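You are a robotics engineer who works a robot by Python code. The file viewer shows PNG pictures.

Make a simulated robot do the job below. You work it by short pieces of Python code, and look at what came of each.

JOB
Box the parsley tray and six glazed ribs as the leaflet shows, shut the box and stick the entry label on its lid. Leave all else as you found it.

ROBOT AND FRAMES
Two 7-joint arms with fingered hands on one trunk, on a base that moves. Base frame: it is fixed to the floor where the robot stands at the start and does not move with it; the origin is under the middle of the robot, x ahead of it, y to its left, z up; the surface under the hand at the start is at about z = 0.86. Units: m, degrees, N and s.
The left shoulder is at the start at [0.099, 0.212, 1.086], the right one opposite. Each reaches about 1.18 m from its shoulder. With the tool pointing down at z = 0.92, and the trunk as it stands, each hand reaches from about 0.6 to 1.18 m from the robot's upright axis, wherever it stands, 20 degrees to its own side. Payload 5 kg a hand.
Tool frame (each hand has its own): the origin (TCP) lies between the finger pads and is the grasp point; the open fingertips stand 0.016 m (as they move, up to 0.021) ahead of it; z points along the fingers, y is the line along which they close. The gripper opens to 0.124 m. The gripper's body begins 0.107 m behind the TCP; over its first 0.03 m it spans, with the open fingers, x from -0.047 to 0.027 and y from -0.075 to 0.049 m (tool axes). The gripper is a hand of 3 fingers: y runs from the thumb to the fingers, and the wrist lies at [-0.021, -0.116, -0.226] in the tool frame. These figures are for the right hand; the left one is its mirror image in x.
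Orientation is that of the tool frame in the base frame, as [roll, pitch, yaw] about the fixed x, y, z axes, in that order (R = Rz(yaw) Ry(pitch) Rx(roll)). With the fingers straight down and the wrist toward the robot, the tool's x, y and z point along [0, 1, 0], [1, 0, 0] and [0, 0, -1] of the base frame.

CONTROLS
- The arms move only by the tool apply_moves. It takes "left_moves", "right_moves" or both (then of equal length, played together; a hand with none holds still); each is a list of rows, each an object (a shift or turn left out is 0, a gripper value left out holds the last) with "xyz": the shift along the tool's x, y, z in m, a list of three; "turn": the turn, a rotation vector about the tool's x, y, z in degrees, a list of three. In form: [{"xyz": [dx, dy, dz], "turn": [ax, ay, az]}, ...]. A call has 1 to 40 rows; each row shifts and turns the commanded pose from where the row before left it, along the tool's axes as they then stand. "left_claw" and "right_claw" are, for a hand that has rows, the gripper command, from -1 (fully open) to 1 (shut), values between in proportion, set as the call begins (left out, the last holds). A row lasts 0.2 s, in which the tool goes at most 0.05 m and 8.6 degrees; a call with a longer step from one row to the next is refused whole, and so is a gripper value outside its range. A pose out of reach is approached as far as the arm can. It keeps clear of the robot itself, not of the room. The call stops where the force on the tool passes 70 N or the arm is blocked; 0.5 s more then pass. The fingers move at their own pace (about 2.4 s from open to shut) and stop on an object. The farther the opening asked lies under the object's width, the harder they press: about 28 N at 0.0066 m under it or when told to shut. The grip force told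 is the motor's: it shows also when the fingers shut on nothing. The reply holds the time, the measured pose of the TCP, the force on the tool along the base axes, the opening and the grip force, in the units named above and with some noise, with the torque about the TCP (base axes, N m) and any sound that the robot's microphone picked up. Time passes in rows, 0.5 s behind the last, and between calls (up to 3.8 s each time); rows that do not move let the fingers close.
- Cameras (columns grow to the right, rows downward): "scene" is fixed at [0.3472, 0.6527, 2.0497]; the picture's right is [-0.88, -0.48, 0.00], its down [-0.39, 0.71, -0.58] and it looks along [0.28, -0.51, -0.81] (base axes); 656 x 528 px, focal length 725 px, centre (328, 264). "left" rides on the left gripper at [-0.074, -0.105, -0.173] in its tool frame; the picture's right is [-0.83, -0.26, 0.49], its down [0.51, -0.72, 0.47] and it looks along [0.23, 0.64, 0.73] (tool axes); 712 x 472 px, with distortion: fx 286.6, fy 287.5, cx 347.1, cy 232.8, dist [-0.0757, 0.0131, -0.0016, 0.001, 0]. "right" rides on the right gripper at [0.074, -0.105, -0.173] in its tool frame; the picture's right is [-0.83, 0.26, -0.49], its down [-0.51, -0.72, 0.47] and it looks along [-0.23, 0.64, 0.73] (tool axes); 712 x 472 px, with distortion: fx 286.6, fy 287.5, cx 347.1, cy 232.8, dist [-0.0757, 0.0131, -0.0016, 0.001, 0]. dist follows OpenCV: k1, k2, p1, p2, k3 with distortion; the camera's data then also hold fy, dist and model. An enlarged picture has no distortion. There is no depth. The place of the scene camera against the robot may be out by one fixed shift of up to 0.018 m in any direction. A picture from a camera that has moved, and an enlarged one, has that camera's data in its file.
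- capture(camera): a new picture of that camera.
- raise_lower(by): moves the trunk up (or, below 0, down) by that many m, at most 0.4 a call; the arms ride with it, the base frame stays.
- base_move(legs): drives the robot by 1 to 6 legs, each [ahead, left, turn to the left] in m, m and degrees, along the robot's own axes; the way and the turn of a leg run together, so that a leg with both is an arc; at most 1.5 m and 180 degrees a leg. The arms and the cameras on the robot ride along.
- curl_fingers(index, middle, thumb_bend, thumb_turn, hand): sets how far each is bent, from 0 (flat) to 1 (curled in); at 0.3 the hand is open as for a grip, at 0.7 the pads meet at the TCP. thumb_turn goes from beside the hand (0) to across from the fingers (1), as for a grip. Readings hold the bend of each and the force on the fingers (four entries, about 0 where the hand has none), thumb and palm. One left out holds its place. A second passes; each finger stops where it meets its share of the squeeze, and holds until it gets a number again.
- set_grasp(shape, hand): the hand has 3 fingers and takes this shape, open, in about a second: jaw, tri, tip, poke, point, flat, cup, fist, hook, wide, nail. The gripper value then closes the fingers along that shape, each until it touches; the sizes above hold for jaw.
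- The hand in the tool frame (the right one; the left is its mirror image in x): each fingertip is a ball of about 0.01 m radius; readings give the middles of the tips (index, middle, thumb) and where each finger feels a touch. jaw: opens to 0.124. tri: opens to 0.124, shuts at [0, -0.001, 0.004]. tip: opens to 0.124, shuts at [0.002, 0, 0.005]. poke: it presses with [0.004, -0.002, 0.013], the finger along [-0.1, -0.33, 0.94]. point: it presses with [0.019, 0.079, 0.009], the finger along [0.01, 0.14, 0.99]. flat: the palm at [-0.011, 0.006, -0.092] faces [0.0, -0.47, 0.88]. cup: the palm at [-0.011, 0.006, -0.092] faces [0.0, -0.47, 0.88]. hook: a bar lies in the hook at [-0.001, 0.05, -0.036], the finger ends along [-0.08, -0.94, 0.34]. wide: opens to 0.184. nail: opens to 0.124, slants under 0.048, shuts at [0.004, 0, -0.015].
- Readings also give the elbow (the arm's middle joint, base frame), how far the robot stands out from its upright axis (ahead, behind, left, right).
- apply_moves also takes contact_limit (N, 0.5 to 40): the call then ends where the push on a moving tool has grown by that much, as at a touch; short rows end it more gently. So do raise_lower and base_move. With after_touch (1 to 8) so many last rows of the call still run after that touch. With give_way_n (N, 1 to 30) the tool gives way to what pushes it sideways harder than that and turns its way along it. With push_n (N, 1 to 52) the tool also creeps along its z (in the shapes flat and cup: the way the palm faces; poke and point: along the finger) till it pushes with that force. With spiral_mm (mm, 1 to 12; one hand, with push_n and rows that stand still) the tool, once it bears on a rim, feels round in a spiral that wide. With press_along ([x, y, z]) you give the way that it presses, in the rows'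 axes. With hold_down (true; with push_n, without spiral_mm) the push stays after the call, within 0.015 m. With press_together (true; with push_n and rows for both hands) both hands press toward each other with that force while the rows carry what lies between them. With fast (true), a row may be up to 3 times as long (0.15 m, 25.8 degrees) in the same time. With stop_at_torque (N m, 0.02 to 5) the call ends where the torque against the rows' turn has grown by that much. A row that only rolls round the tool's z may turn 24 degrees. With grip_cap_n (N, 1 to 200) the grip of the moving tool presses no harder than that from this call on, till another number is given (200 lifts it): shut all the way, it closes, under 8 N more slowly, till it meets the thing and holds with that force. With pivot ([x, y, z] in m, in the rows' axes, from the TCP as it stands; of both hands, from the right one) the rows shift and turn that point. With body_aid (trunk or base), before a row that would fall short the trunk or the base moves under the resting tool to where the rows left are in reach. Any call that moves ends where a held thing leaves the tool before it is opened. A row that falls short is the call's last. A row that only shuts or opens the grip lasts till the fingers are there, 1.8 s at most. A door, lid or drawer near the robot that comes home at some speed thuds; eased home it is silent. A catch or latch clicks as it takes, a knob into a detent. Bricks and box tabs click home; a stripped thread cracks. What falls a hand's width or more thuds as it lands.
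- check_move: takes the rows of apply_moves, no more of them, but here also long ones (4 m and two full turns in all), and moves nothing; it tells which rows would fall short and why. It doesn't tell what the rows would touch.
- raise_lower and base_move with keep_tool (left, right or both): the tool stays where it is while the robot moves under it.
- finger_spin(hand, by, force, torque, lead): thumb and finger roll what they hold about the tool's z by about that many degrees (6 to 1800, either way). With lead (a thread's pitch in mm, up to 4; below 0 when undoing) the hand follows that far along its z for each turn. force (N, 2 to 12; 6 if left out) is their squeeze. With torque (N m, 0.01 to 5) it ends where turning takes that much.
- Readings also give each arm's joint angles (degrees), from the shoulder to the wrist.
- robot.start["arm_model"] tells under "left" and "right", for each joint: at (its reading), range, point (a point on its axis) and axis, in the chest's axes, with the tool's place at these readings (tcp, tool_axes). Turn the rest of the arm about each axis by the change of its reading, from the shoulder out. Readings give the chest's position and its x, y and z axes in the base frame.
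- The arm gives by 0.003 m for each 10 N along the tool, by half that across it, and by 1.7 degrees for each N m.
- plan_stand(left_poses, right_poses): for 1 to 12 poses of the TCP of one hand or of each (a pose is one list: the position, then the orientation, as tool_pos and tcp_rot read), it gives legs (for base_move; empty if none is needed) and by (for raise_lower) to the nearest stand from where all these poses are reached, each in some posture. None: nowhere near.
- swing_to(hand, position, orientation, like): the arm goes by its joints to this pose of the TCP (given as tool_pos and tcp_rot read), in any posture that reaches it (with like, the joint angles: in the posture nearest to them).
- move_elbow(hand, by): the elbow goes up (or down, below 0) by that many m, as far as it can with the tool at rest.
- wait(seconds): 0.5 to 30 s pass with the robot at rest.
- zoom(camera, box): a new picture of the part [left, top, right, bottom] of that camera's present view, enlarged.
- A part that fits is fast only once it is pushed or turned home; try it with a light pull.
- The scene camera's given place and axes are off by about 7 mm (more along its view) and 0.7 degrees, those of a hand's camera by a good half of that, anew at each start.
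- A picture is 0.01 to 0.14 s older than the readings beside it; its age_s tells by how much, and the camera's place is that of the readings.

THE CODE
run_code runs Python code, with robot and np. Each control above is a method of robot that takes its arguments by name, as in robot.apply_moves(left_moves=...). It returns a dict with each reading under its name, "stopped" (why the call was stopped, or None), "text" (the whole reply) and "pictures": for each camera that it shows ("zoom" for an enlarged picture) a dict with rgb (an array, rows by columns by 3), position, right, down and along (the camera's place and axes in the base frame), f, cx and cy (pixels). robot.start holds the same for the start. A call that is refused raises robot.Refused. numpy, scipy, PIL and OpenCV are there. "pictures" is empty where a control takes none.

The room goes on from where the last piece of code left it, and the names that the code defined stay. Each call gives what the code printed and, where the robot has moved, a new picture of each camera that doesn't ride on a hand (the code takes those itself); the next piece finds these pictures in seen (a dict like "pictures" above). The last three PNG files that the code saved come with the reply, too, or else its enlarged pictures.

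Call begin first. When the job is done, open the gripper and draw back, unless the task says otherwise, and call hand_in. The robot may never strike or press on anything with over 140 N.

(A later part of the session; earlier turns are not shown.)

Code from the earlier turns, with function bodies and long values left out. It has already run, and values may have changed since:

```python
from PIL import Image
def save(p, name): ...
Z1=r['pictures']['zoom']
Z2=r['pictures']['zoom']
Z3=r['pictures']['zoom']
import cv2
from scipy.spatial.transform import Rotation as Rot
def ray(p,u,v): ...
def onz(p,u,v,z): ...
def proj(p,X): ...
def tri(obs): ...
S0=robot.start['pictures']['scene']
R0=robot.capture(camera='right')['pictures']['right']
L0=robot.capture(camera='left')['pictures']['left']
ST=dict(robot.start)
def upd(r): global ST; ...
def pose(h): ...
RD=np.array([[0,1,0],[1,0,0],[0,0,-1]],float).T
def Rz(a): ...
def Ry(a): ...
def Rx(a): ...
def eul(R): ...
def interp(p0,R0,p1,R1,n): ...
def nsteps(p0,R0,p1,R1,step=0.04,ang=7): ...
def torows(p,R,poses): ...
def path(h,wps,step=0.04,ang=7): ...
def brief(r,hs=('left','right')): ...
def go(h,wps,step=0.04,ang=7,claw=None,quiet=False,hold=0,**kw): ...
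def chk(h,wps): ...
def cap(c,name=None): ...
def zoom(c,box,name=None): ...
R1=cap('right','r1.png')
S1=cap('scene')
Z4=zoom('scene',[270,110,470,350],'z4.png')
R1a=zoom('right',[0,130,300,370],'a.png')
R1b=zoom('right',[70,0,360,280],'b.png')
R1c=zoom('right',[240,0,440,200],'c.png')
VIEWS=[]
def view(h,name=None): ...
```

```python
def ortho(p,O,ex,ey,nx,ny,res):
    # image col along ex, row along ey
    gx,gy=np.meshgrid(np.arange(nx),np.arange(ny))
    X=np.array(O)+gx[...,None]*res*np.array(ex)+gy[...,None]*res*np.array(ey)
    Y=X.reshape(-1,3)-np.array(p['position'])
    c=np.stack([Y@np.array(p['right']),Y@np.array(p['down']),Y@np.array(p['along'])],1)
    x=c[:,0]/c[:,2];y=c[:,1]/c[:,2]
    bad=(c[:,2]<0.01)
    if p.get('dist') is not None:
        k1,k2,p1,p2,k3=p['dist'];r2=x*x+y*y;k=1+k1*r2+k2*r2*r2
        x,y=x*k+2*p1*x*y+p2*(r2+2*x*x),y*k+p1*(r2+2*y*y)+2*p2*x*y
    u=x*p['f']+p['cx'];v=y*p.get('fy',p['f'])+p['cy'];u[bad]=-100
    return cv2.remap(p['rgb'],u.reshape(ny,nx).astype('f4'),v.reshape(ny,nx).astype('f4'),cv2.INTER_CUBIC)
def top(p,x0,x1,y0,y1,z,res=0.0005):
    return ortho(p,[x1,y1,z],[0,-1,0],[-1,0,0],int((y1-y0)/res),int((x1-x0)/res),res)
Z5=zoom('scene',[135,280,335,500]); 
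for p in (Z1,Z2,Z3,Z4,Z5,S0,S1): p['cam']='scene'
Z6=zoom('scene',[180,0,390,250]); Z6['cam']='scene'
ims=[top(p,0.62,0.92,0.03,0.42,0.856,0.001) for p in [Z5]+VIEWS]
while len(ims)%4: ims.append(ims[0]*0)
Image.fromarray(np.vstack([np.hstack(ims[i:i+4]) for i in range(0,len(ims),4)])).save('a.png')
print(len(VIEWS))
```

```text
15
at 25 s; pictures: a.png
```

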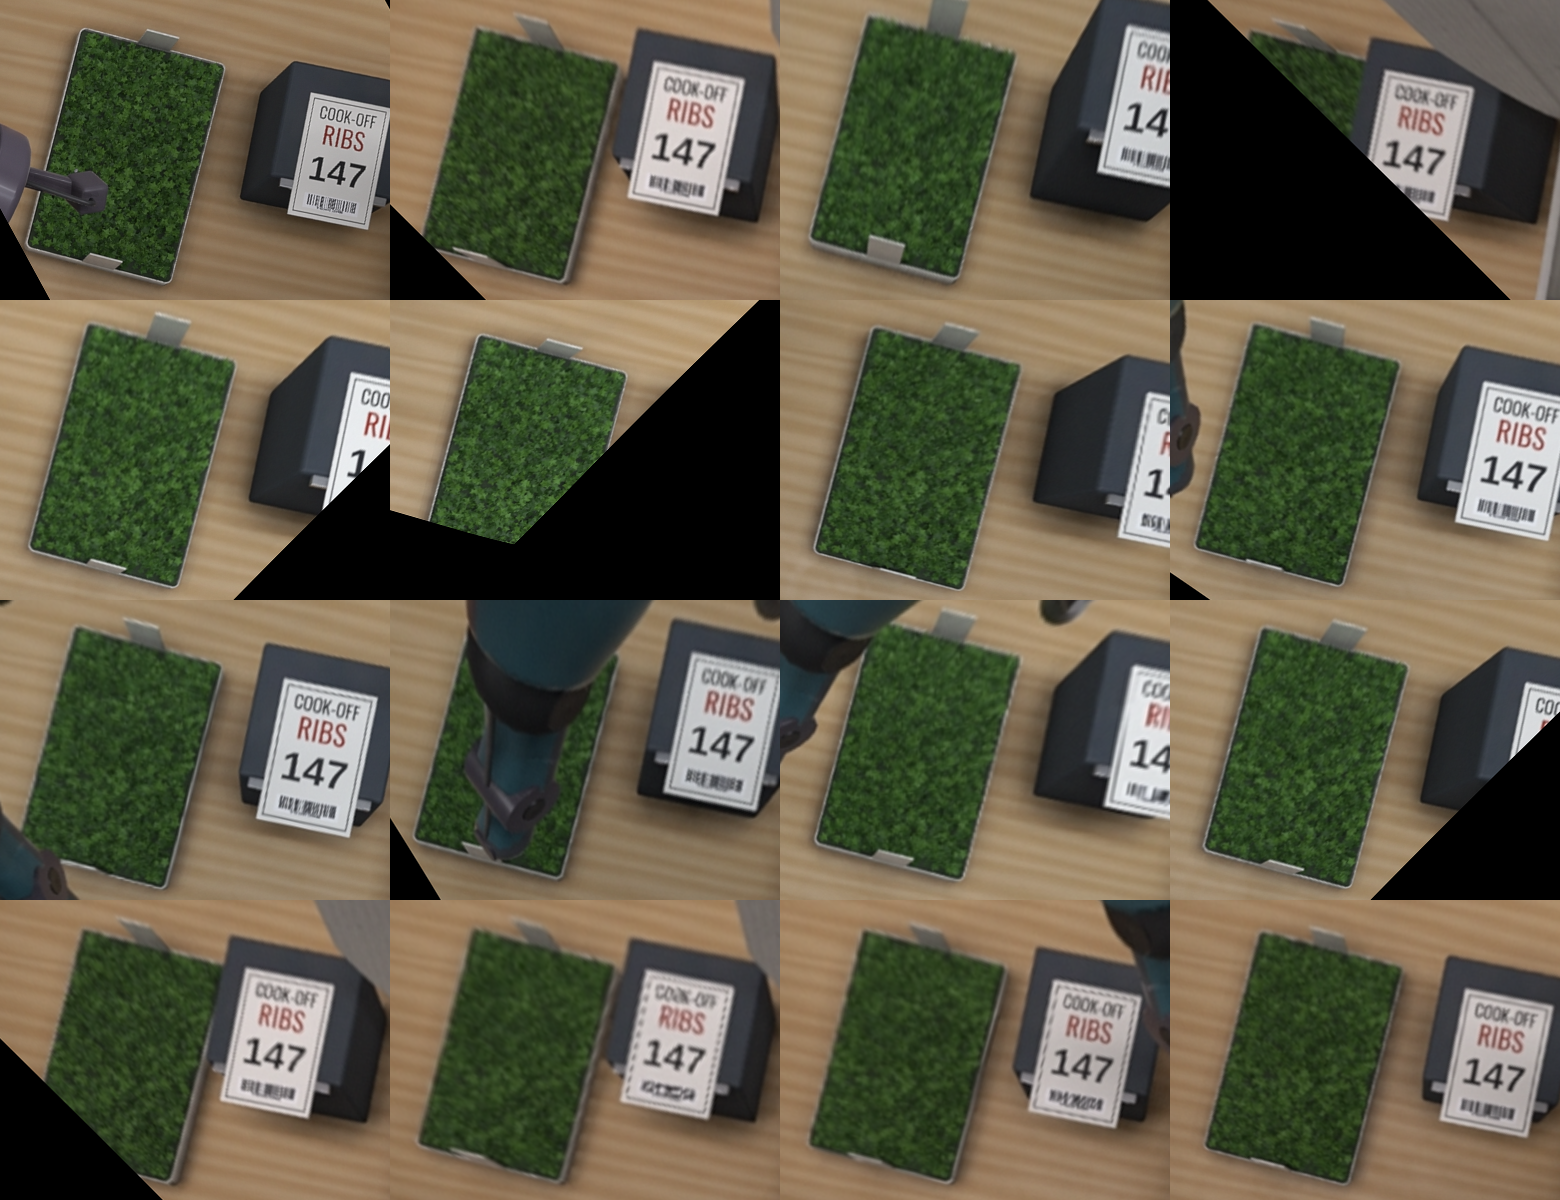

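```python
from scipy.optimize import least_squares
A=tri([(Z6,115,253),(R1c,265,33)]);B=tri([(Z6,272,522),(VIEWS[6],509,120)]);print(A,B)
Cc=tri([(Z6,413,20),(VIEWS[12],0,0)]) 
def gray(im,s=1.0):
    g=cv2.cvtColor(im,cv2.COLOR_RGB2GRAY).astype('f4'); return cv2.GaussianBlur(g,(0,0),s)
def match_plane(ref,views,O,ex,ey,nx,ny,res,centers,half,search,thr=0.7,blur=1.2):
    O=np.array(O,float);ex=np.array(ex,float);ey=np.array(ey,float)
    gr=gray(ortho(ref,O,ex,ey,nx,ny,res),blur); tr=[]
    gs=[gray(ortho(p,O,ex,ey,nx,ny,res),blur) for p in views]
    for (cx,cy) in centers:
        T=gr[cy-half:cy+half+1,cx-half:cx+half+1]
        obs=[(ref,*proj(ref,O+cx*res*ex+cy*res*ey)[0])]
        for p,g in zip(views,gs):
            x0=max(0,cx-half-search);y0=max(0,cy-half-search)
            W=g[y0:cy+half+search+1,x0:cx+half+search+1]
            m=cv2.matchTemplate(W,T,cv2.TM_CCOEFF_NORMED);_,mx,_,(a,b)=cv2.minMaxLoc(m)
            if mx<thr or a==0 or b==0 or a==m.shape[1]-1 or b==m.shape[0]-1: continue
            da=0.5*(m[b,a-1]-m[b,a+1])/(m[b,a-1]-2*m[b,a]+m[b,a+1]);db=0.5*(m[b-1,a]-m[b+1,a])/(m[b-1,a]-2*m[b,a]+m[b+1,a])
            X=O+(x0+a+da+half)*res*ex+(y0+b+db+half)*res*ey
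            obs.append((p,*proj(p,X)[0]))
        if len(obs)>=3: tr.append(obs)
    return tr
TR=[]
TR+=match_plane(Z2,VIEWS,[0.92,0.42,0.858],[0,-1,0],[-1,0,0],390,300,0.001,[(110,70),(150,80),(190,90),(95,120),(135,130),(180,140),(85,170),(125,180),(165,190),(110,230),(150,245)],17,18,0.65)
print([len(t) for t in TR])
lab=top(Z2,0.64,0.84,0.02,0.2,0.926,0.001); Image.fromarray(lab).resize((540,600)).save('a.png')
```

```text
(array([ 1.058 , -0.0951,  1.1155]), [0.0001, 0.0001]) (array([ 0.8857, -0.0497,  0.8883]), [0.0032, 0.0032])
[13, 10, 12, 12, 14, 13, 14, 14, 13, 12, 13]
at 25 s; pictures: a.png
```

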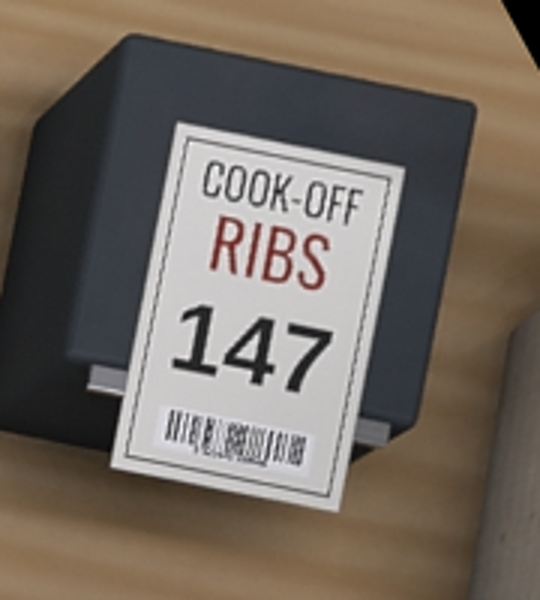

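```python
TR+=match_plane(Z2,VIEWS,[0.84,0.2,0.926],[0,-1,0],[-1,0,0],180,200,0.001,[(80,70),(105,75),(72,112),(100,118),(65,140),(95,146)],15,16,0.75)
print([len(t) for t in TR])
V=VIEWS
# manual tracks (box corners, leaflet corners)
MAN=[
 [(Z4,343,459),(R1a,72,178),(V[12-1],149,278),(V[12],228,325),(V[8],479,208),(R0,229,320)],
 [(Z4,507,273),(R1a,435,421),(V[8],545,86),(V[9],502,17)],
 [(Z4,190,364),(R1a,326,57),(V[11],228,208),(V[8],390,188),(V[6],580,140)],
 [(Z4,358,191),(R1a,582,247),(V[8],453,86),(V[11],343,298)],
 [(Z6,115,253),(R1c,265,33),(V[11],368,70),(V[8],238,89),(V[9],232,68),(R0,437,85)],
]
for t in MAN: print(tri(t))
MOUNT={'left':np.array([-0.074,-0.105,-0.173]),'right':np.array([0.074,-0.105,-0.173])}
def corr(p,par):
    # par: 3 rot (rad, camera axes), 3 trans (camera axes)
    Rc=np.stack([p['right'],p['down'],p['along']],1)
    U,_,Vt=np.linalg.svd(Rc);Rc=U@Vt
    q=dict(p);R2=Rc@Rot.from_rotvec(par[:3]).as_matrix()
    q['position']=np.array(p['position'])+Rc@par[3:6];q['right'],q['down'],q['along']=R2.T
    return q
def camof(p):
    if 'cam' in p: return p['cam']
for p in (R1a,R1b,R1c): p['cam']='right'
def solve(tracks):
    cams=['left','right','scene']
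    X0=np.array([tri(t)[0] for t in tracks])
    ids={}
    for t in tracks:
        for p,u,v in t:
            k=(p['cam'],tuple(np.round(p['position'],3)))
            ids.setdefault(k,len(ids))
    groups={}
    for i,t in enumerate(tracks):
        for p,u,v in t: groups.setdefault(id(p),(p,[]))[1].append((i,u,v))
    nv=len(ids)
    def res(x):
        out=[];X=x[18+6*nv:].reshape(-1,3)
        for p,l in groups.values():
            c=cams.index(p['cam']);k=ids[(p['cam'],tuple(np.round(p['position'],3)))]
            par=x[6*c:6*c+6]+(x[18+6*k:24+6*k] if c<2 else 0)
            q=corr(p,par);l=np.array(l)
            e=(proj(q,X[l[:,0].astype(int)])-l[:,1:])*(287/p['f'] if c<2 else 725/p['f'])/0.4
            out.append(e.ravel())
        for c in range(3):
            out.append(x[6*c:6*c+3]/np.radians(0.4 if c<2 else 0.7));out.append(x[6*c+3:6*c+6]/(0.004 if c<2 else 0.015))
        pv=x[18:18+6*nv].reshape(-1,6);out.append((pv[:,:3]/np.radians(0.08)).ravel());out.append((pv[:,3:]/0.0005).ravel())
        return np.concatenate(out)
    x0=np.concatenate([np.zeros(18+6*nv),X0.ravel()])
    s=least_squares(res,x0,loss='soft_l1',x_scale=0.001,max_nfev=40)
    r=res(s.x);print('rms',np.sqrt(np.mean(r**2)),'med',np.median(abs(r)))
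    cov=np.linalg.inv(s.jac.T@s.jac);sd=np.sqrt(np.diag(cov))
    for i,c in enumerate(cams): print(c,np.degrees(s.x[6*i:6*i+3]),s.x[6*i+3:6*i+6],'sd',np.degrees(sd[6*i:6*i+3]),sd[6*i+3:6*i+6])
    pv=s.x[18:18+6*nv].reshape(-1,6);print('per view rms',np.degrees(pv[:,:3].std()),pv[:,3:].std())
    return {c:s.x[6*i:6*i+6] for i,c in enumerate(cams)}, s.x[18+6*nv:].reshape(-1,3)
CAL,XX=solve(TR+MAN);print(XX)
```

```text
[13, 10, 12, 12, 14, 13, 14, 14, 13, 12, 13, 12, 11, 13, 13, 12, 11]
(array([0.594 , 0.0064, 0.9285]), [0.0057, 0.0009, 0.0017, 0.0093, 0.0063, 0.0019])
(array([ 0.553 , -0.2357,  0.9301]), [0.0047, 0.0022, 0.0008, 0.0031])
(array([ 0.7538, -0.0182,  0.9265]), [0.0059, 0.002, 0.0017, 0.0037, 0.0022])
(array([ 0.7119, -0.2621,  0.9268]), [0.0058, 0.0014, 0.0049, 0.0019])
(array([ 1.05  , -0.0972,  1.1229]), [0.0078, 0.004, 0.0024, 0.0072, 0.0051, 0.0038])
rms 6.045547271796662 med 0.31045661069660513
left [-0.223   0.5406 -0.2036] [ 0.0027 -0.002   0.0016] sd [0.1278 0.1437 0.1103] [0.002  0.0019 0.0027]
right [ 0.0328 -0.2949  0.286 ] [ 0.0007  0.0002 -0.0051] sd [0.1642 0.1317 0.1066] [0.002  0.0021 0.0028]
scene [0.3372 0.5366 0.145 ] [-0.003   0.003   0.0176] sd [0.2857 0.2424 0.1282] [0.0055 0.0067 0.0037]
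per view rms 0.05181433867513321 0.0003682691288173135
[[ 0.8365  0.3013  0.8771]
 [ 0.8266  0.2623  0.8774]
 [ 0.8168  0.2232  0.8773]
 [ 0.7884  0.3163  0.8764]
 [ 0.778   0.2772  0.8774]
 [ 0.7681  0.2334  0.8776]
 [ 0.7394  0.3263  0.8773]
 [ 0.7294  0.2872  0.8773]
 [ 0.7199  0.2484  0.8776]
 [ 0.6811  0.3023  0.8774]
 [ 0.6674  0.2632  0.8742]
 [ 0.7601  0.1144  0.9382]
 [ 0.7554  0.0899  0.9378]
 [ 0.7192  0.1224  0.938 ]
 [ 0.7135  0.095   0.9378]
 [ 0.6926  0.1294  0.9372]
 [ 0.6868  0.0999  0.9365]
 [ 0.5893  0.008   0.9392]
 [ 0.5482 -0.2341  0.9344]
 [ 0.7457 -0.0167  0.9353]
 [ 0.7045 -0.2594  0.9341]
 [ 1.0408 -0.0964  1.1242]]
at 25 s; pictures: none, as the robot has not moved
```

```python
def C(p): 
    return corr(p,CAL[p['cam']])
def tric(obs): return tri([(C(p),u,v) for p,u,v in obs])
def clean(tracks,thr=0.003):
    out=[]
    for t in tracks:
        t=list(t)
        while len(t)>=3:
            X,e=tric(t)
            if max(e)<thr: out.append(t);break
            t.pop(int(np.argmax(e)))
    return out
TRc=clean(TR+MAN)
A=tric([(Z6,115,253),(R1c,265,33),(V[11],368,70),(V[8],238,89)]);B=tric([(Z6,272,522),(VIEWS[6],509,120),(V[5],478,68)]);print(A,B)
A=A[0];B=B[0]
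o,d=ray(C(Z6),413,20);Cc=o+d*(A[2]-o[2])/d[2];print(Cc)
ex=(Cc-A)/np.linalg.norm(Cc-A);ey=(B-A)-ex*((B-A)@ex);ey/=np.linalg.norm(ey);print(ex,ey,np.linalg.norm(Cc-A),np.linalg.norm(B-A))
LEAF=(A,ex,ey)
Image.fromarray(np.hstack([ortho(C(Z6),A,ex,ey,460,330,0.001),ortho(C(R1c),A,ex,ey,460,330,0.001)])).save('a.png')
```

```text
(array([ 1.0392, -0.0966,  1.1256]), [0.0013, 0.0012, 0.0026, 0.0028]) (array([ 0.8901, -0.0707,  0.8689]), [0.0008, 0.0019, 0.0013])
[ 0.9728 -0.5079  1.1256]
[-0.1594 -0.9872  0.    ] [-0.5012  0.0809 -0.8615] 0.4165546294847462 0.2980120050382481
at 25 s; pictures: a.png
```

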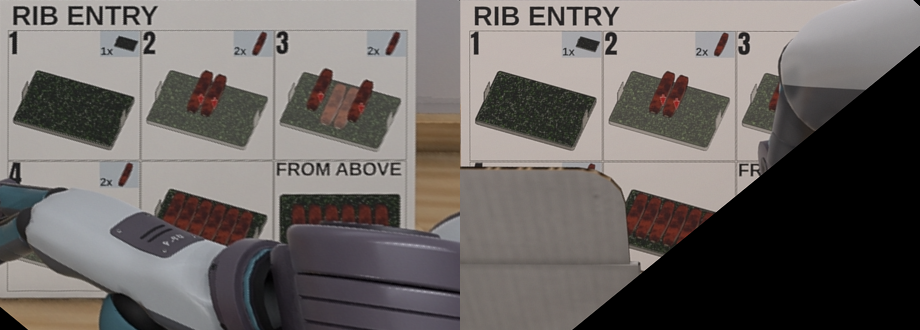

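```python
go('right',[([0.58,-0.05,1.2],RD),([0.60,-0.40,1.2],RD)],hold=2); view('right')
Z6=zoom('scene',[180,0,390,250]); Z6['cam']='scene'
Z7=zoom('scene',[300,80,390,170]); Z7['cam']='scene'
Image.fromarray(ortho(C(Z6),A,ex,ey,1050,760,0.0004)).save('a.png')
Image.fromarray(ortho(C(Z7),A+ex*0.27+ey*0.16,ex,ey,1000,900,0.00015)).save('b.png')
```

```text
right pos [0.5985, -0.3987, 1.199] rot [180.0, -0.2, 89.9] F [0.5, 1.0, 0.4] T [-0.05, 0.0, 0.02] w 0.124 g 0.1
at 28 s; pictures: scene, a.png, b.png
```

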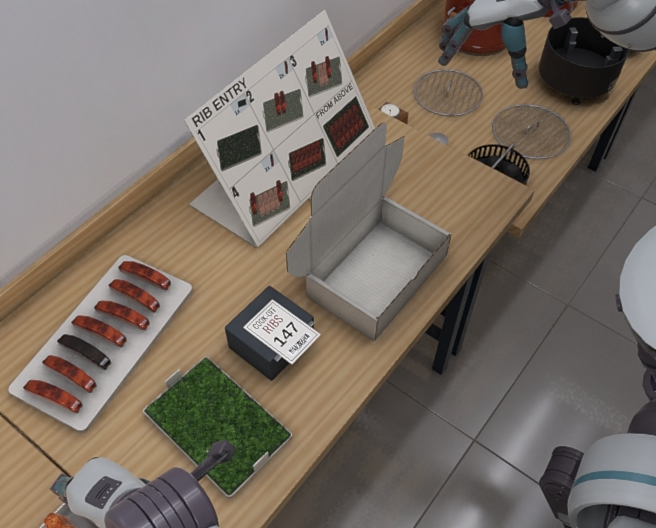

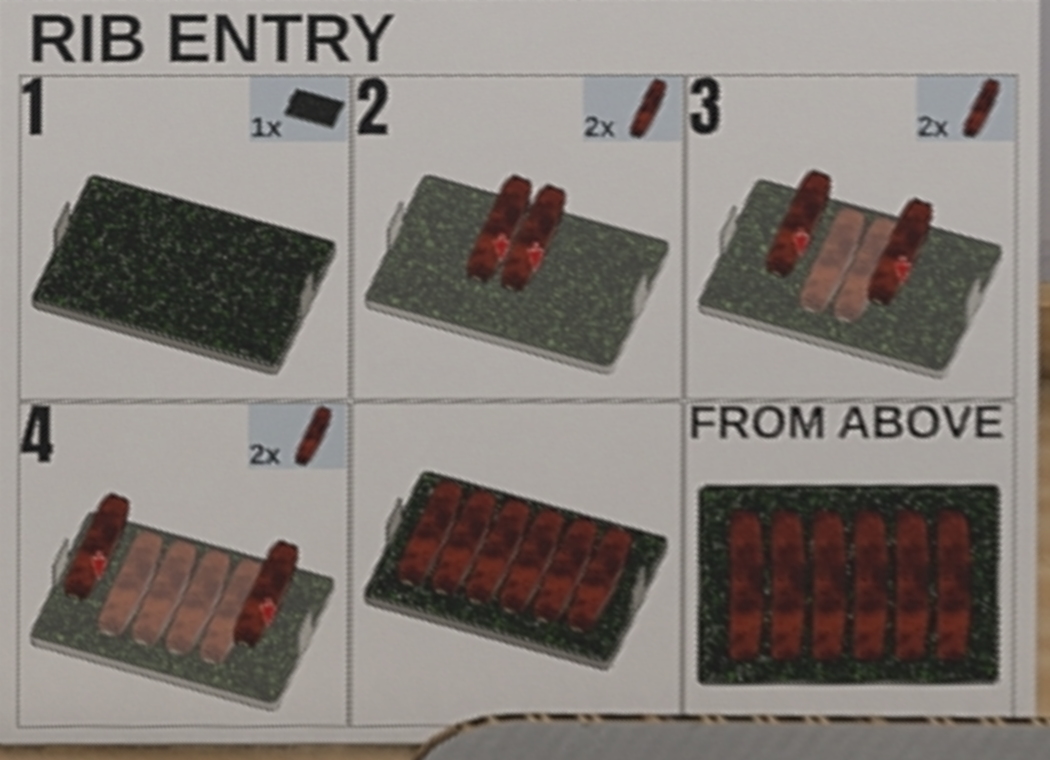

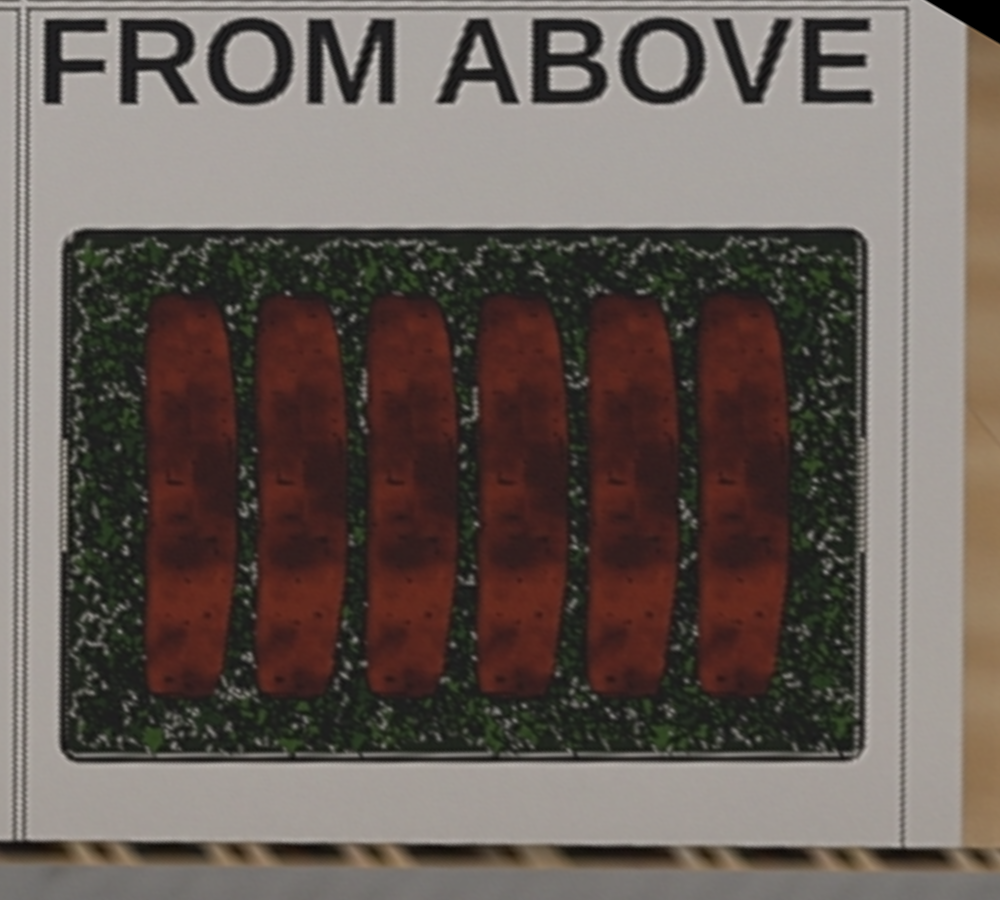

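```python
def match_planeC(ref,views,*a,**k):
    cm={}
    def w(p):
        q=C(p);cm[id(q)]=(p,q);return q
    tr=match_plane(w(ref),[w(p) for p in views],*a,**k)
    return [[(cm[id(q)][0],u,v) for q,u,v in t] for t in tr]
TL=match_planeC(Z6,VIEWS+[R1c,R1b],A-0.02*ex-0.02*ey,ex,ey,460,340,0.001,[(60,40),(110,40),(155,40),(140,65),(165,62),(222,110),(280,65),(140,195),(45,195),(85,255),(340,130),(340,190)],19,14,0.8,1.5)
print([len(t) for t in TL])
TRc=clean(TR+MAN+TL,0.0035)
CAL,XX=solve(TRc)
TRc=clean(TR+MAN+TL,0.0025)
CAL,XX=solve(TRc);print(XX[:18])
```

```text
[9, 9, 10, 10, 10, 7, 7, 5, 7, 5, 4, 3]
rms 0.7701203173742017 med 0.18050672802872564
left [-0.1702  0.0827 -0.1825] [ 0.0056 -0.0017  0.0009] sd [0.0985 0.0926 0.0872] [0.0019 0.0018 0.0027]
right [ 0.0537 -0.0978  0.2208] [-0.0004 -0.0004 -0.0069] sd [0.0975 0.0946 0.0815] [0.0019 0.0018 0.0028]
scene [0.4154 0.3011 0.1164] [0.0018 0.0045 0.016 ] sd [0.158  0.1734 0.099 ] [0.0039 0.0042 0.0034]
per view rms 0.0345988971727787 0.0002501043553590237
rms 0.45032204728276176 med 0.16861929829360994
left [-0.1478  0.0892 -0.1732] [ 0.0056 -0.0015  0.0009] sd [0.0975 0.0921 0.0867] [0.0019 0.0018 0.0027]
right [ 0.0524 -0.0899  0.2158] [-0.0005 -0.0004 -0.007 ] sd [0.0972 0.0941 0.0815] [0.0019 0.0018 0.0027]
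scene [0.4374 0.3251 0.1138] [0.0012 0.005  0.016 ] sd [0.1579 0.1725 0.0987] [0.0039 0.0042 0.0034]
per view rms 0.03377817962626191 0.0002345338054617718
[[0.8371 0.3018 0.877 ]
 [0.8272 0.2629 0.8773]
 [0.8177 0.2237 0.8768]
 [0.7885 0.3169 0.8773]
 [0.7787 0.2777 0.877 ]
 [0.7687 0.2339 0.8772]
 [0.7398 0.3267 0.877 ]
 [0.7301 0.2876 0.8767]
 [0.7204 0.2488 0.8772]
 [0.6814 0.3026 0.8771]
 [0.6667 0.2634 0.8765]
 [0.7607 0.1145 0.9376]
 [0.7559 0.09   0.9375]
 [0.7198 0.1226 0.9375]
 [0.7139 0.0951 0.9376]
 [0.6924 0.1296 0.9375]
 [0.6864 0.1001 0.9377]
 [0.5896 0.008  0.9392]]
at 28 s; pictures: none, as the robot has not moved
```

```python
from PIL import ImageDraw
def topg(p,x0,x1,y0,y1,z,res=0.0005,grid=0.02,marks=()):
    im=Image.fromarray(top(C(p),x0,x1,y0,y1,z,res));d=ImageDraw.Draw(im,'RGBA')
    if grid:
        for x in np.arange(np.ceil(x0/grid-1e-6)*grid,x1,grid):
            r=(x1-x)/res;d.line([(0,r),(im.width,r)],fill=(0,255,255,70));d.text((2,r-10),'%.2f'%x,fill=(0,0,255,255))
        for y in np.arange(np.ceil(y0/grid-1e-6)*grid,y1,grid):
            c=(y1-y)/res;d.line([(c,0),(c,im.height)],fill=(0,255,255,70));d.text((c+2,2),'%.2f'%y,fill=(0,0,255,255))
    for m in marks:
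        pts=[((y1-q[1])/res,(x1-q[0])/res) for q in m]
        if len(pts)==1: d.ellipse([pts[0][0]-3,pts[0][1]-3,pts[0][0]+3,pts[0][1]+3],outline=(255,0,255,255))
        else: d.line(pts,fill=(255,0,255,255))
    return np.array(im)
for t in MAN[:4]: print(tric(t))
print('inner floor corners',tric([(Z4,353,245),(V[8],459,116),(V[9],432,67)]),tric([(R1a,338,117),(V[11],226,231)]))
print('outer bottom',tric([(Z4,340,505),(V[8],485,236),(V[9],490,140)]))
print('lid fold L',tric([(Z4,198,235),(R1b,229,123),(V[11],260,149)]),'lid fold R',tric([(Z4,363,77),(R1b,501,338)]))
print('flap L',tric([(Z4,144,314),(R1b,150,96),(V[11],212,130)]),'flap R',tric([(Z4,404,58),(R1b,555,409)]))
Z8=zoom('scene',[290,180,460,345]);Z8['cam']='scene'
Image.fromarray(np.hstack([topg(Z8,0.52,0.80,-0.29,0.05,0.936),topg(R1a,0.52,0.80,-0.29,0.05,0.936)])).save('a.png')
Image.fromarray(np.hstack([topg(Z2,0.62,0.92,0.17,0.41,0.877),topg(V[3],0.62,0.92,0.17,0.41,0.877),topg(V[14],0.62,0.92,0.17,0.41,0.877)])).save('b.png')
Image.fromarray(np.hstack([topg(Z1,0.94,1.14,0.06,0.46,0.89),topg(V[4],0.94,1.14,0.06,0.46,0.89)])).save('c.png')
```

```text
(array([0.5879, 0.0079, 0.9396]), [0.003, 0.0009, 0.0022, 0.01, 0.0031, 0.0016])
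(array([ 0.549 , -0.2346,  0.9326]), [0.0018, 0.0006, 0.0015, 0.0006])
(array([ 0.7462, -0.0169,  0.9354]), [0.0002, 0.0008, 0.0007, 0.0028, 0.002])
(array([ 0.7053, -0.2592,  0.9338]), [0.001, 0.0015, 0.0015, 0.0019])
inner floor corners (array([ 0.7023, -0.2463,  0.873 ]), [0.0013, 0.0015, 0.0023]) (array([ 0.7381, -0.0282,  0.8784]), [0.0019, 0.0019])
outer bottom (array([0.5925, 0.0041, 0.8559]), [0.0021, 0.0016, 0.0006])
lid fold L (array([ 0.743 , -0.0311,  1.091 ]), [0.0006, 0.001, 0.0011]) lid fold R (array([ 0.7075, -0.2476,  1.0887]), [0.0004, 0.0004])
flap L (array([0.7546, 0.0358, 1.0616]), [0.0005, 0.0008, 0.0009]) flap R (array([ 0.6964, -0.3102,  1.0629]), [0.0008, 0.0008])
at 28 s; pictures: a.png, b.png, c.png
```

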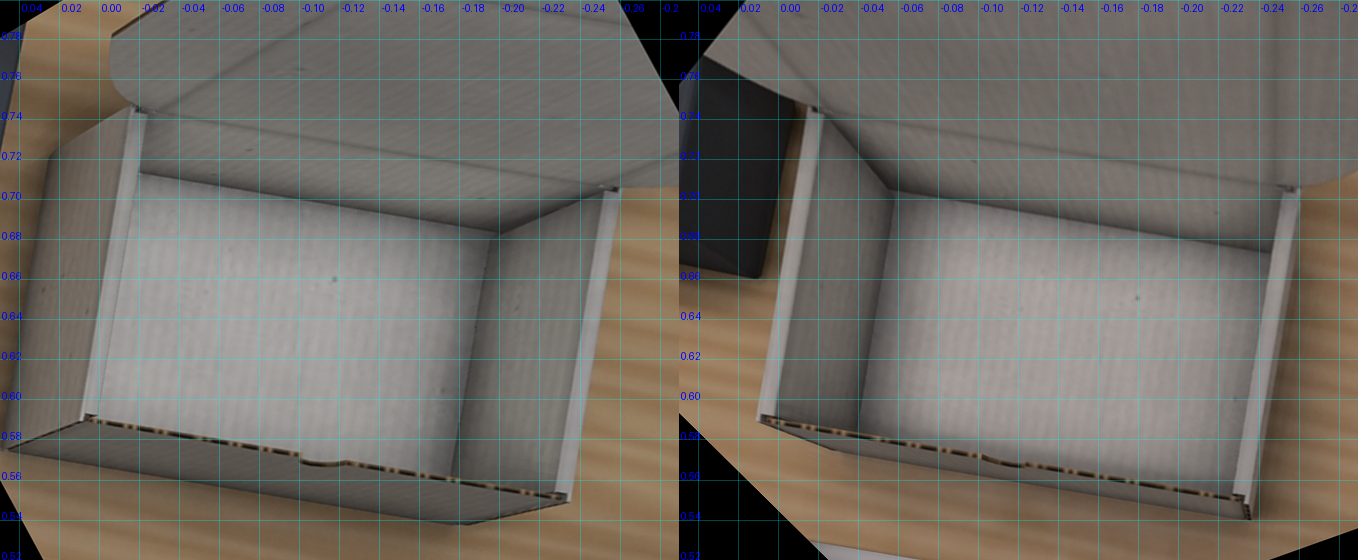

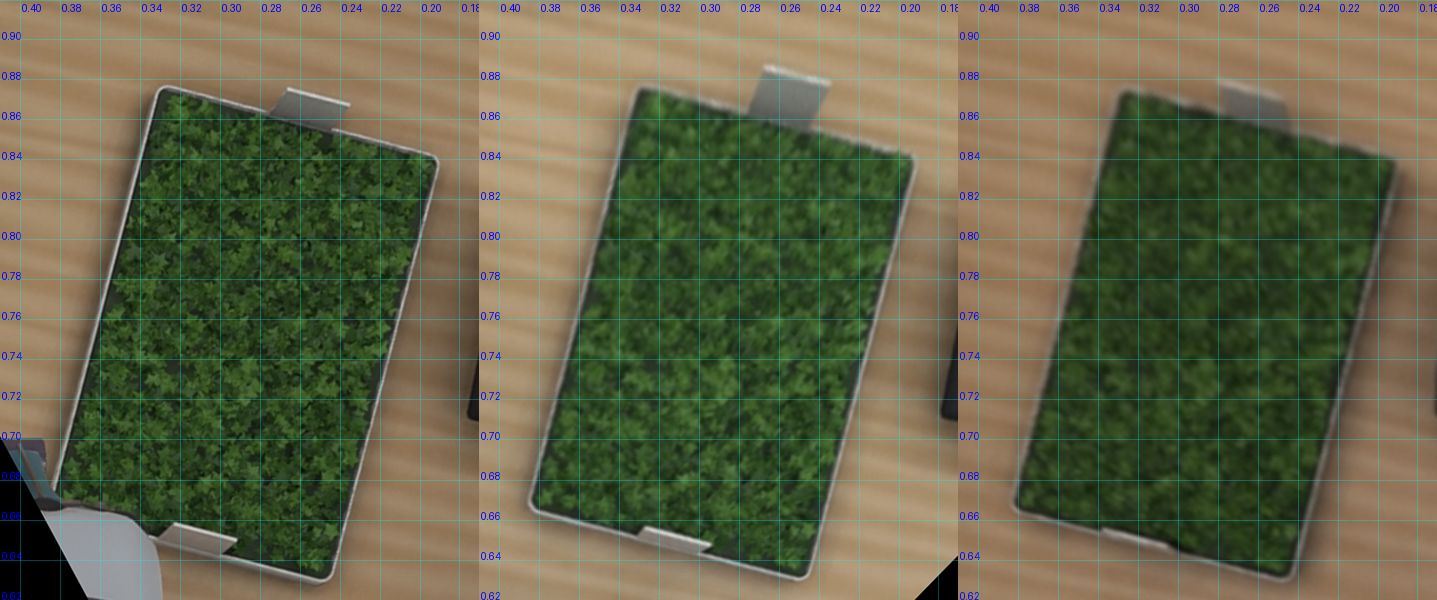

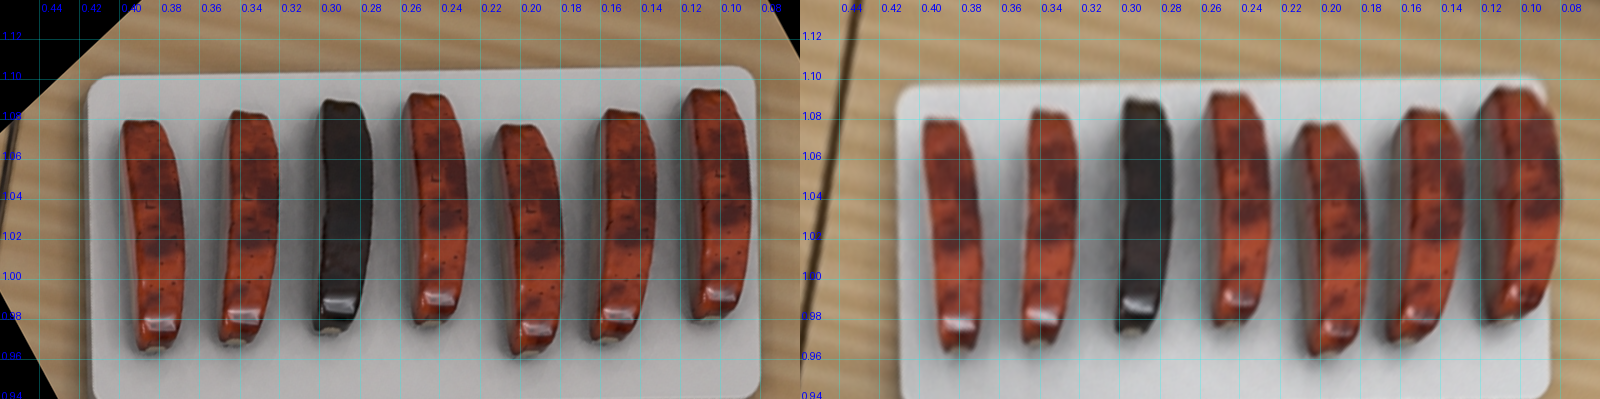

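```python
go('left',[([0.72,0.33,1.08],Rz(-15)@RD)],hold=2)
def fing(h): print(h,ST[h+'_shape'],ST[h+'_bend'],ST[h+'_fingertips'],'w',ST[h+'_gripper_width'],'ff',ST[h+'_finger forces'])
upd(robot.set_grasp(shape='wide',hand='left'));fing('left')
print(ST['text'])
for b in (0.0,0.05,0.1,0.15,0.2,0.3,0.4,0.5,0.6):
    upd(robot.curl_fingers(index=b,middle=b,thumb_bend=b,hand='left'));fing('left')
upd(robot.set_grasp(shape='wide',hand='left'));fing('left')
```

```text
left pos [0.7162, 0.3267, 1.0803] rot [-179.7, -0.2, 74.9] F [0.4, -0.2, -0.3] T [0.04, -0.03, 0.02] w 0.1237 g 0.0
left wide [0.16, 0.18, 0.0, 1.0] [[-0.0086, 0.1001, -0.0171], [0.0162, 0.0979, -0.0143], [-0.0021, -0.103, -0.0175]] w 0.1807 ff [0.1, 0.0, 0.0, 0.1, 0.0, 0.0]
time: 31.2
left_tool_pos: [0.7161, 0.327, 1.0803]
left_tcp_rot: [-179.7, -0.1, 74.9]
left_force: [0.0, 0.3, -0.3]
left_torque: [-0.01, 0.03, -0.01]
left_gripper_width: 0.1807
left_grip_force: 0.0
left_shape: wide
left_bend: [0.16, 0.18, 0.0, 1.0]
left_finger forces: [0.1, 0.0, 0.0, 0.1, 0.0, 0.0]
left_fingertips: [[-0.0086, 0.1001, -0.0171], [0.0162, 0.0979, -0.0143], [-0.0021, -0.103, -0.0175]]
left_joint angles: [7.0, 118.1, 42.4, 110.9, 100.0, -56.6, 27.5]
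left_elbow: [0.2435, 0.6236, 1.2903]
right_tool_pos: [0.5978, -0.3983, 1.1972]
right_tcp_rot: [180.0, -0.2, 89.8]
right_force: [0.1, 0.0, 0.4]
right_torque: [-0.03, 0.02, -0.03]
right_gripper_width: 0.124
right_grip_force: 0.0
right_shape: jaw
right_bend: [0.3, 0.3, 0.3, 0.97]
right_finger forces: [0.0, 0.0, 0.0, 0.0, 0.1, 0.0]
right_fingertips: [[0.0089, 0.0702, 0.004], [-0.0162, 0.0722, 0.005], [0.0006, -0.0717, 0.0015]]
right_joint angles: [145.5, 75.9, -65.1, 115.7, 89.7, -98.8, 39.2]
right_elbow: [0.2327, -0.6659, 1.1515]
trunk travel left (down, up): [-0.275, 0.288]
robot x, y, heading: [0.0008, 0.0008, 0.1]
stands out: [0.837, 0.297, 0.717, 0.754]
chest position: [0.0824, -0.0001, 1.0998]
chest axes: [[0.8077, 0.0, -0.5895], [0.0, 1.0, 0.0], [0.5895, 0.0, 0.8077]]
left fingers [0.01, 0.13, 0.03, 1.0] [[-0.016, 0.1185, -0.0294], [0.015, 0.107, -0.0098], [0.023, -0.0908, -0.0114]] w 0.1985 ff [0.0, 0.0, 0.0, 0.1, 0.0, 0.0]
left fingers [0.05, 0.05, 0.06, 1.0] [[-0.0148, 0.1114, -0.0227], [0.0149, 0.1218, -0.0153], [0.023, -0.0908, -0.0114]] w 0.1919 ff [0.0, 0.0, 0.0, 0.0, 0.1, 0.1]
left fingers [0.1, 0.1, 0.17, 1.0] [[-0.0124, 0.1046, -0.0169], [0.0161, 0.1136, -0.009], [0.0233, -0.0863, -0.0072]] w 0.1792 ff [0.1, 0.1, 0.0, 0.0, 0.0, 0.0]
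left fingers [0.16, 0.15, 0.13, 1.0] [[-0.0114, 0.0966, -0.0107], [0.0161, 0.1032, -0.0028], [0.0224, -0.0816, -0.006]] w 0.1682 ff [0.0, 0.1, 0.0, 0.0, 0.0, 0.0]
left fingers [0.21, 0.2, 0.13, 1.0] [[-0.0091, 0.0887, -0.0042], [0.0148, 0.0938, 0.0001], [0.0223, -0.0782, -0.0044]] w 0.1547 ff [0.1, 0.0, 0.1, 0.0, 0.2, 0.0]
left fingers [0.31, 0.3, 0.27, 1.0] [[-0.0091, 0.0716, 0.0042], [0.0145, 0.0704, 0.0039], [0.0211, -0.0693, -0.0005]] w 0.1284 ff [0.1, 0.1, 0.0, 0.1, 0.0, 0.1]
left fingers [0.39, 0.4, 0.4, 1.0] [[-0.0081, 0.0571, 0.0052], [0.0154, 0.0563, 0.0049], [0.017, -0.0546, 0.0001]] w 0.0998 ff [0.0, 0.0, 0.1, 0.0, 0.0, 0.0]
left fingers [0.5, 0.5, 0.5, 1.0] [[-0.0087, 0.0415, 0.0048], [0.0149, 0.0409, 0.0042], [0.0144, -0.0387, 0.0019]] w 0.068 ff [0.0, 0.0, 0.1, 0.0, 0.0, 0.0]
left fingers [0.6, 0.6, 0.6, 1.0] [[-0.0079, 0.025, 0.0048], [0.0157, 0.0257, 0.0054], [0.0103, -0.0237, 0.0021]] w 0.0382 ff [0.0, 0.0, 0.0, 0.0, 0.1, 0.0]
left wide [0.47, 0.47, 0.49, 1.0] [[-0.0086, 0.0461, 0.0049], [0.0156, 0.0463, 0.0053], [0.0001, -0.047, 0.0045]] w 0.069 ff [0.1, 0.1, 0.0, 0.0, 0.1, 0.0]
at 41 s; pictures: scene
```

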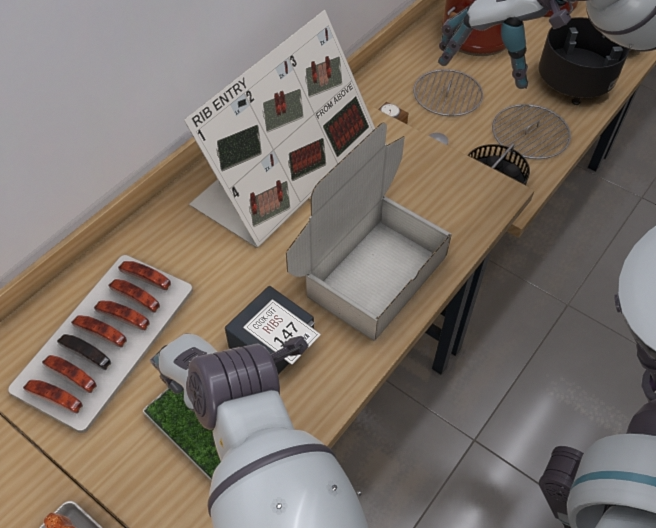

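```python
upd(robot.apply_moves(left_moves=[{'xyz':[0,0,0]}]*3,left_claw=-1));fing('left')
print(chk('right',[([0.58,-0.1,1.15],Rz(20)@RD),([0.60,0.03,1.05],Rz(60)@RD)]))
go('left',[([0.72,0.36,1.15],Rz(-15)@RD)],hold=2)
go('right',[([0.56,-0.1,1.15],Rz(20)@RD),([0.60,0.03,1.05],Rz(60)@RD)],hold=2)
p=view('right','a.png')
def tipsb(h):
    P,R=pose(h);return P+np.array(ST[h+'_fingertips'])@R.T
print(proj(C(p),tipsb('left')))
```

```text
left wide [0.14, 0.16, 0.0, 1.0] [[-0.0079, 0.1007, -0.0194], [0.0162, 0.1024, -0.0169], [0.0005, -0.1034, -0.02]] w 0.1837 ff [0.0, 0.1, 0.0, 0.0, 0.0, 0.1]
every row is in reach
right fingertips at the last pose, as now bent (base frame): [[0.628, 0.095, 1.047], [0.65, 0.084, 1.046], [0.564, -0.033, 1.049]]
left pos [0.7231, 0.3626, 1.1487] rot [-179.7, -0.1, 74.8] F [-0.5, -1.0, 0.1] T [-0.01, -0.02, -0.03] w 0.1837 g 0.0
right pos [0.5998, 0.0318, 1.0522] rot [-179.8, -0.1, 150.1] F [-0.8, -0.3, 0.9] T [0.0, 0.0, 0.01] w 0.124 g 0.2
[[483.855   46.2025]
 [479.1167  41.0406]
 [356.6898 -56.1145]]
at 48 s; pictures: scene, a.png
```

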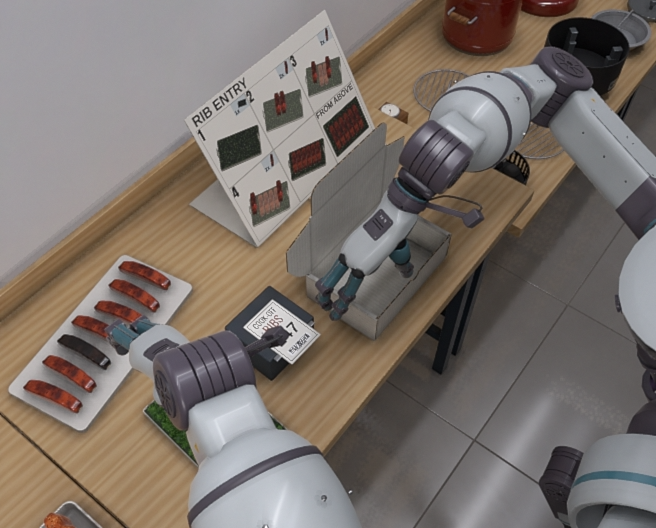

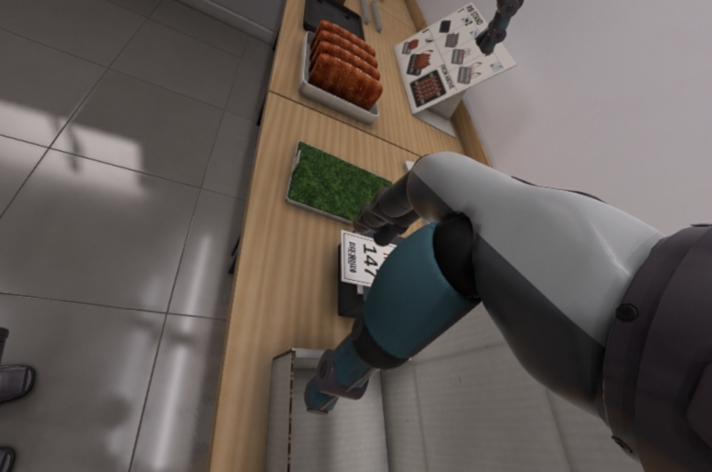

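```python
Rv=Rz(45)@RD@Rx(-35)
print(chk('right',[([0.60,0.05,1.05],Rv)]))
go('left',[([0.72,0.36,1.03],Rz(-15)@RD)],hold=1)
go('right',[([0.60,0.05,1.05],Rv)],hold=2)
p=view('right','a.png')
def handside(h,cam,name,res=0.0003):
    P,R=pose(h);p=robot.capture(camera=cam)['pictures'][cam];p['cam']=cam
    uv=proj(C(p),[P+R@np.array([0,y,z]) for y in(-0.13,0.13) for z in (-0.14,0.03)])
    H,W=p['rgb'].shape[:2]
    box=[max(0,uv[:,0].min()),max(0,uv[:,1].min()),min(W,uv[:,0].max()),min(H,uv[:,1].max())]
    q=zoom(cam,box);q['cam']=cam
    im=Image.fromarray(ortho(C(q),P+R@np.array([0,-0.13,-0.14]),R[:,1],R[:,2],int(0.26/res),int(0.17/res),res));d=ImageDraw.Draw(im,'RGBA')
    for y in np.arange(-0.12,0.13,0.02): d.line([((y+0.13)/res,0),((y+0.13)/res,im.height)],fill=(0,255,255,80));d.text(((y+0.13)/res,0),'%.2f'%y,fill='blue')
    for z in np.arange(-0.12,0.03,0.02): d.line([(0,(z+0.14)/res),(im.width,(z+0.14)/res)],fill=(0,255,255,80));d.text((0,(z+0.14)/res),'%.2f'%z,fill='blue')
    for t in ST[h+'_fingertips']:
        x,y=(t[1]+0.13)/res,(t[2]+0.14)/res;r=0.01/res;d.ellipse([x-r,y-r,x+r,y+r],outline='red')
    if name: im.save(name)
    return np.array(im)
handside('left','right','b.png');
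```

```text
every row is in reach
right fingertips at the last pose, as now bent (base frame): [[0.636, 0.097, 1.087], [0.655, 0.08, 1.087], [0.559, 0.008, 1.006]]
left pos [0.7202, 0.3578, 1.0307] rot [179.8, 0.1, 74.9] F [0.4, 0.5, 0.1] T [0.04, -0.01, -0.02] w 0.1837 g 0.1
right pos [0.5989, 0.0482, 1.0495] rot [145.0, -0.1, 134.9] F [-0.2, -0.4, -0.7] T [0.01, -0.01, -0.03] w 0.124 g 0.0
at 51 s; pictures: scene, a.png, b.png
```

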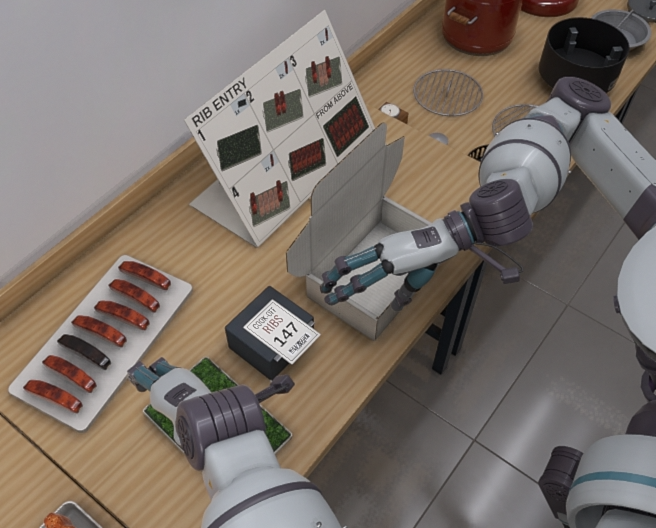

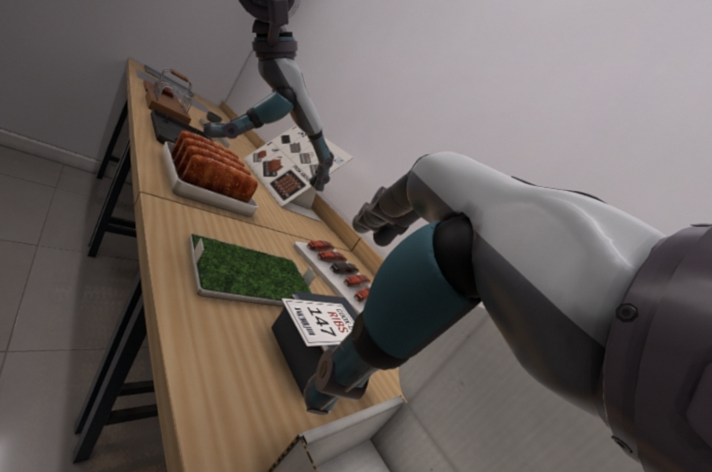

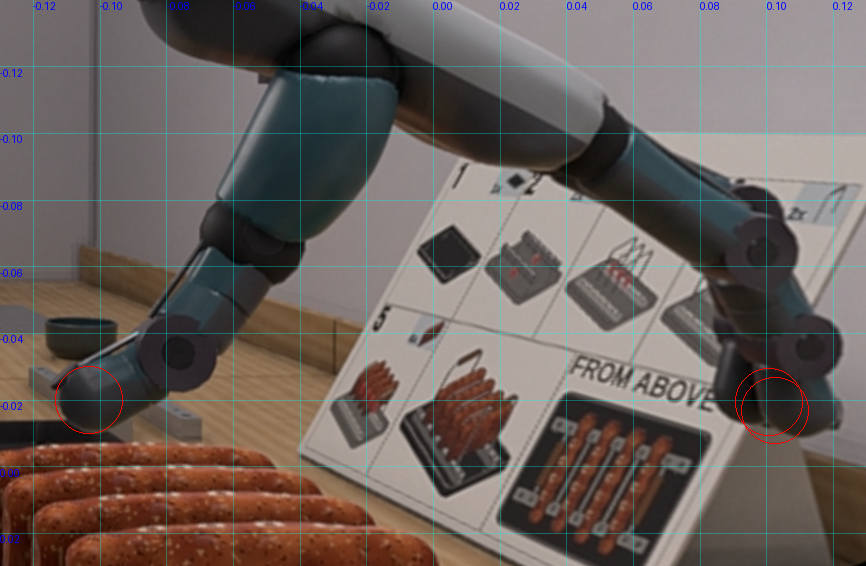

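```python
print('far tab',tric([(Z2,209,222),(V[3],497,151),(V[4],600,241)]),tric([(Z2,177,249),(V[3],474,160),(V[4],564,250)]))
print('near tab',tric([(Z2,417,416),(V[3],577,316),(L0,469,210)]),tric([(Z2,384,446),(V[3],540,322),(L0,444,218)]))
q=zoom('right',[180,215,340,325],'a.png')
TC=np.array([0.753,0.288]);TA=-14.9
BC=np.array([0.6475,-0.125]);BA=-9.3
def trayR(a,tilt=12): return Rz(a)@RD@Ry(tilt)
for t in(12,-12): print(t,trayR(BA-90,t)@np.array([0.021,-0.116,-0.226]))
print(chk('left',[([0.753,0.288,0.87],trayR(TA)),([0.753,0.288,0.98],trayR(TA)),([0.68,0.22,0.98],trayR(BA-90)),([0.64,-0.125,0.98],trayR(BA-90)),([0.647,-0.125,0.875],trayR(BA-90))]))
```

```text
far tab (array([0.8539, 0.2467, 0.9073]), [0.0002, 0.0006, 0.0005]) (array([0.8636, 0.2751, 0.9038]), [0.0006, 0.0002, 0.0005])
near tab (array([0.6441, 0.2987, 0.8993]), [0.0007, 0.001, 0.0011]) (array([0.6529, 0.3284, 0.8991]), [0.0008, 0.0011, 0.0005])
12 [-0.0074  0.1187  0.2254]
-12 [0.0854 0.1036 0.2167]
left hand would fall short: row 4, 5 (row 4: the arm would meet the other arm; short by 0.113 m and 0.0 degrees; another posture of the arm reaches the last pose; with body_aid the robot looks for a place from which the rows are in reach)
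left fingertips at the last pose, as now bent (base frame): [[0.623, -0.221, 0.891], [0.647, -0.226, 0.896], [0.663, -0.021, 0.894]]
at 51 s; pictures: scene, a.png
```

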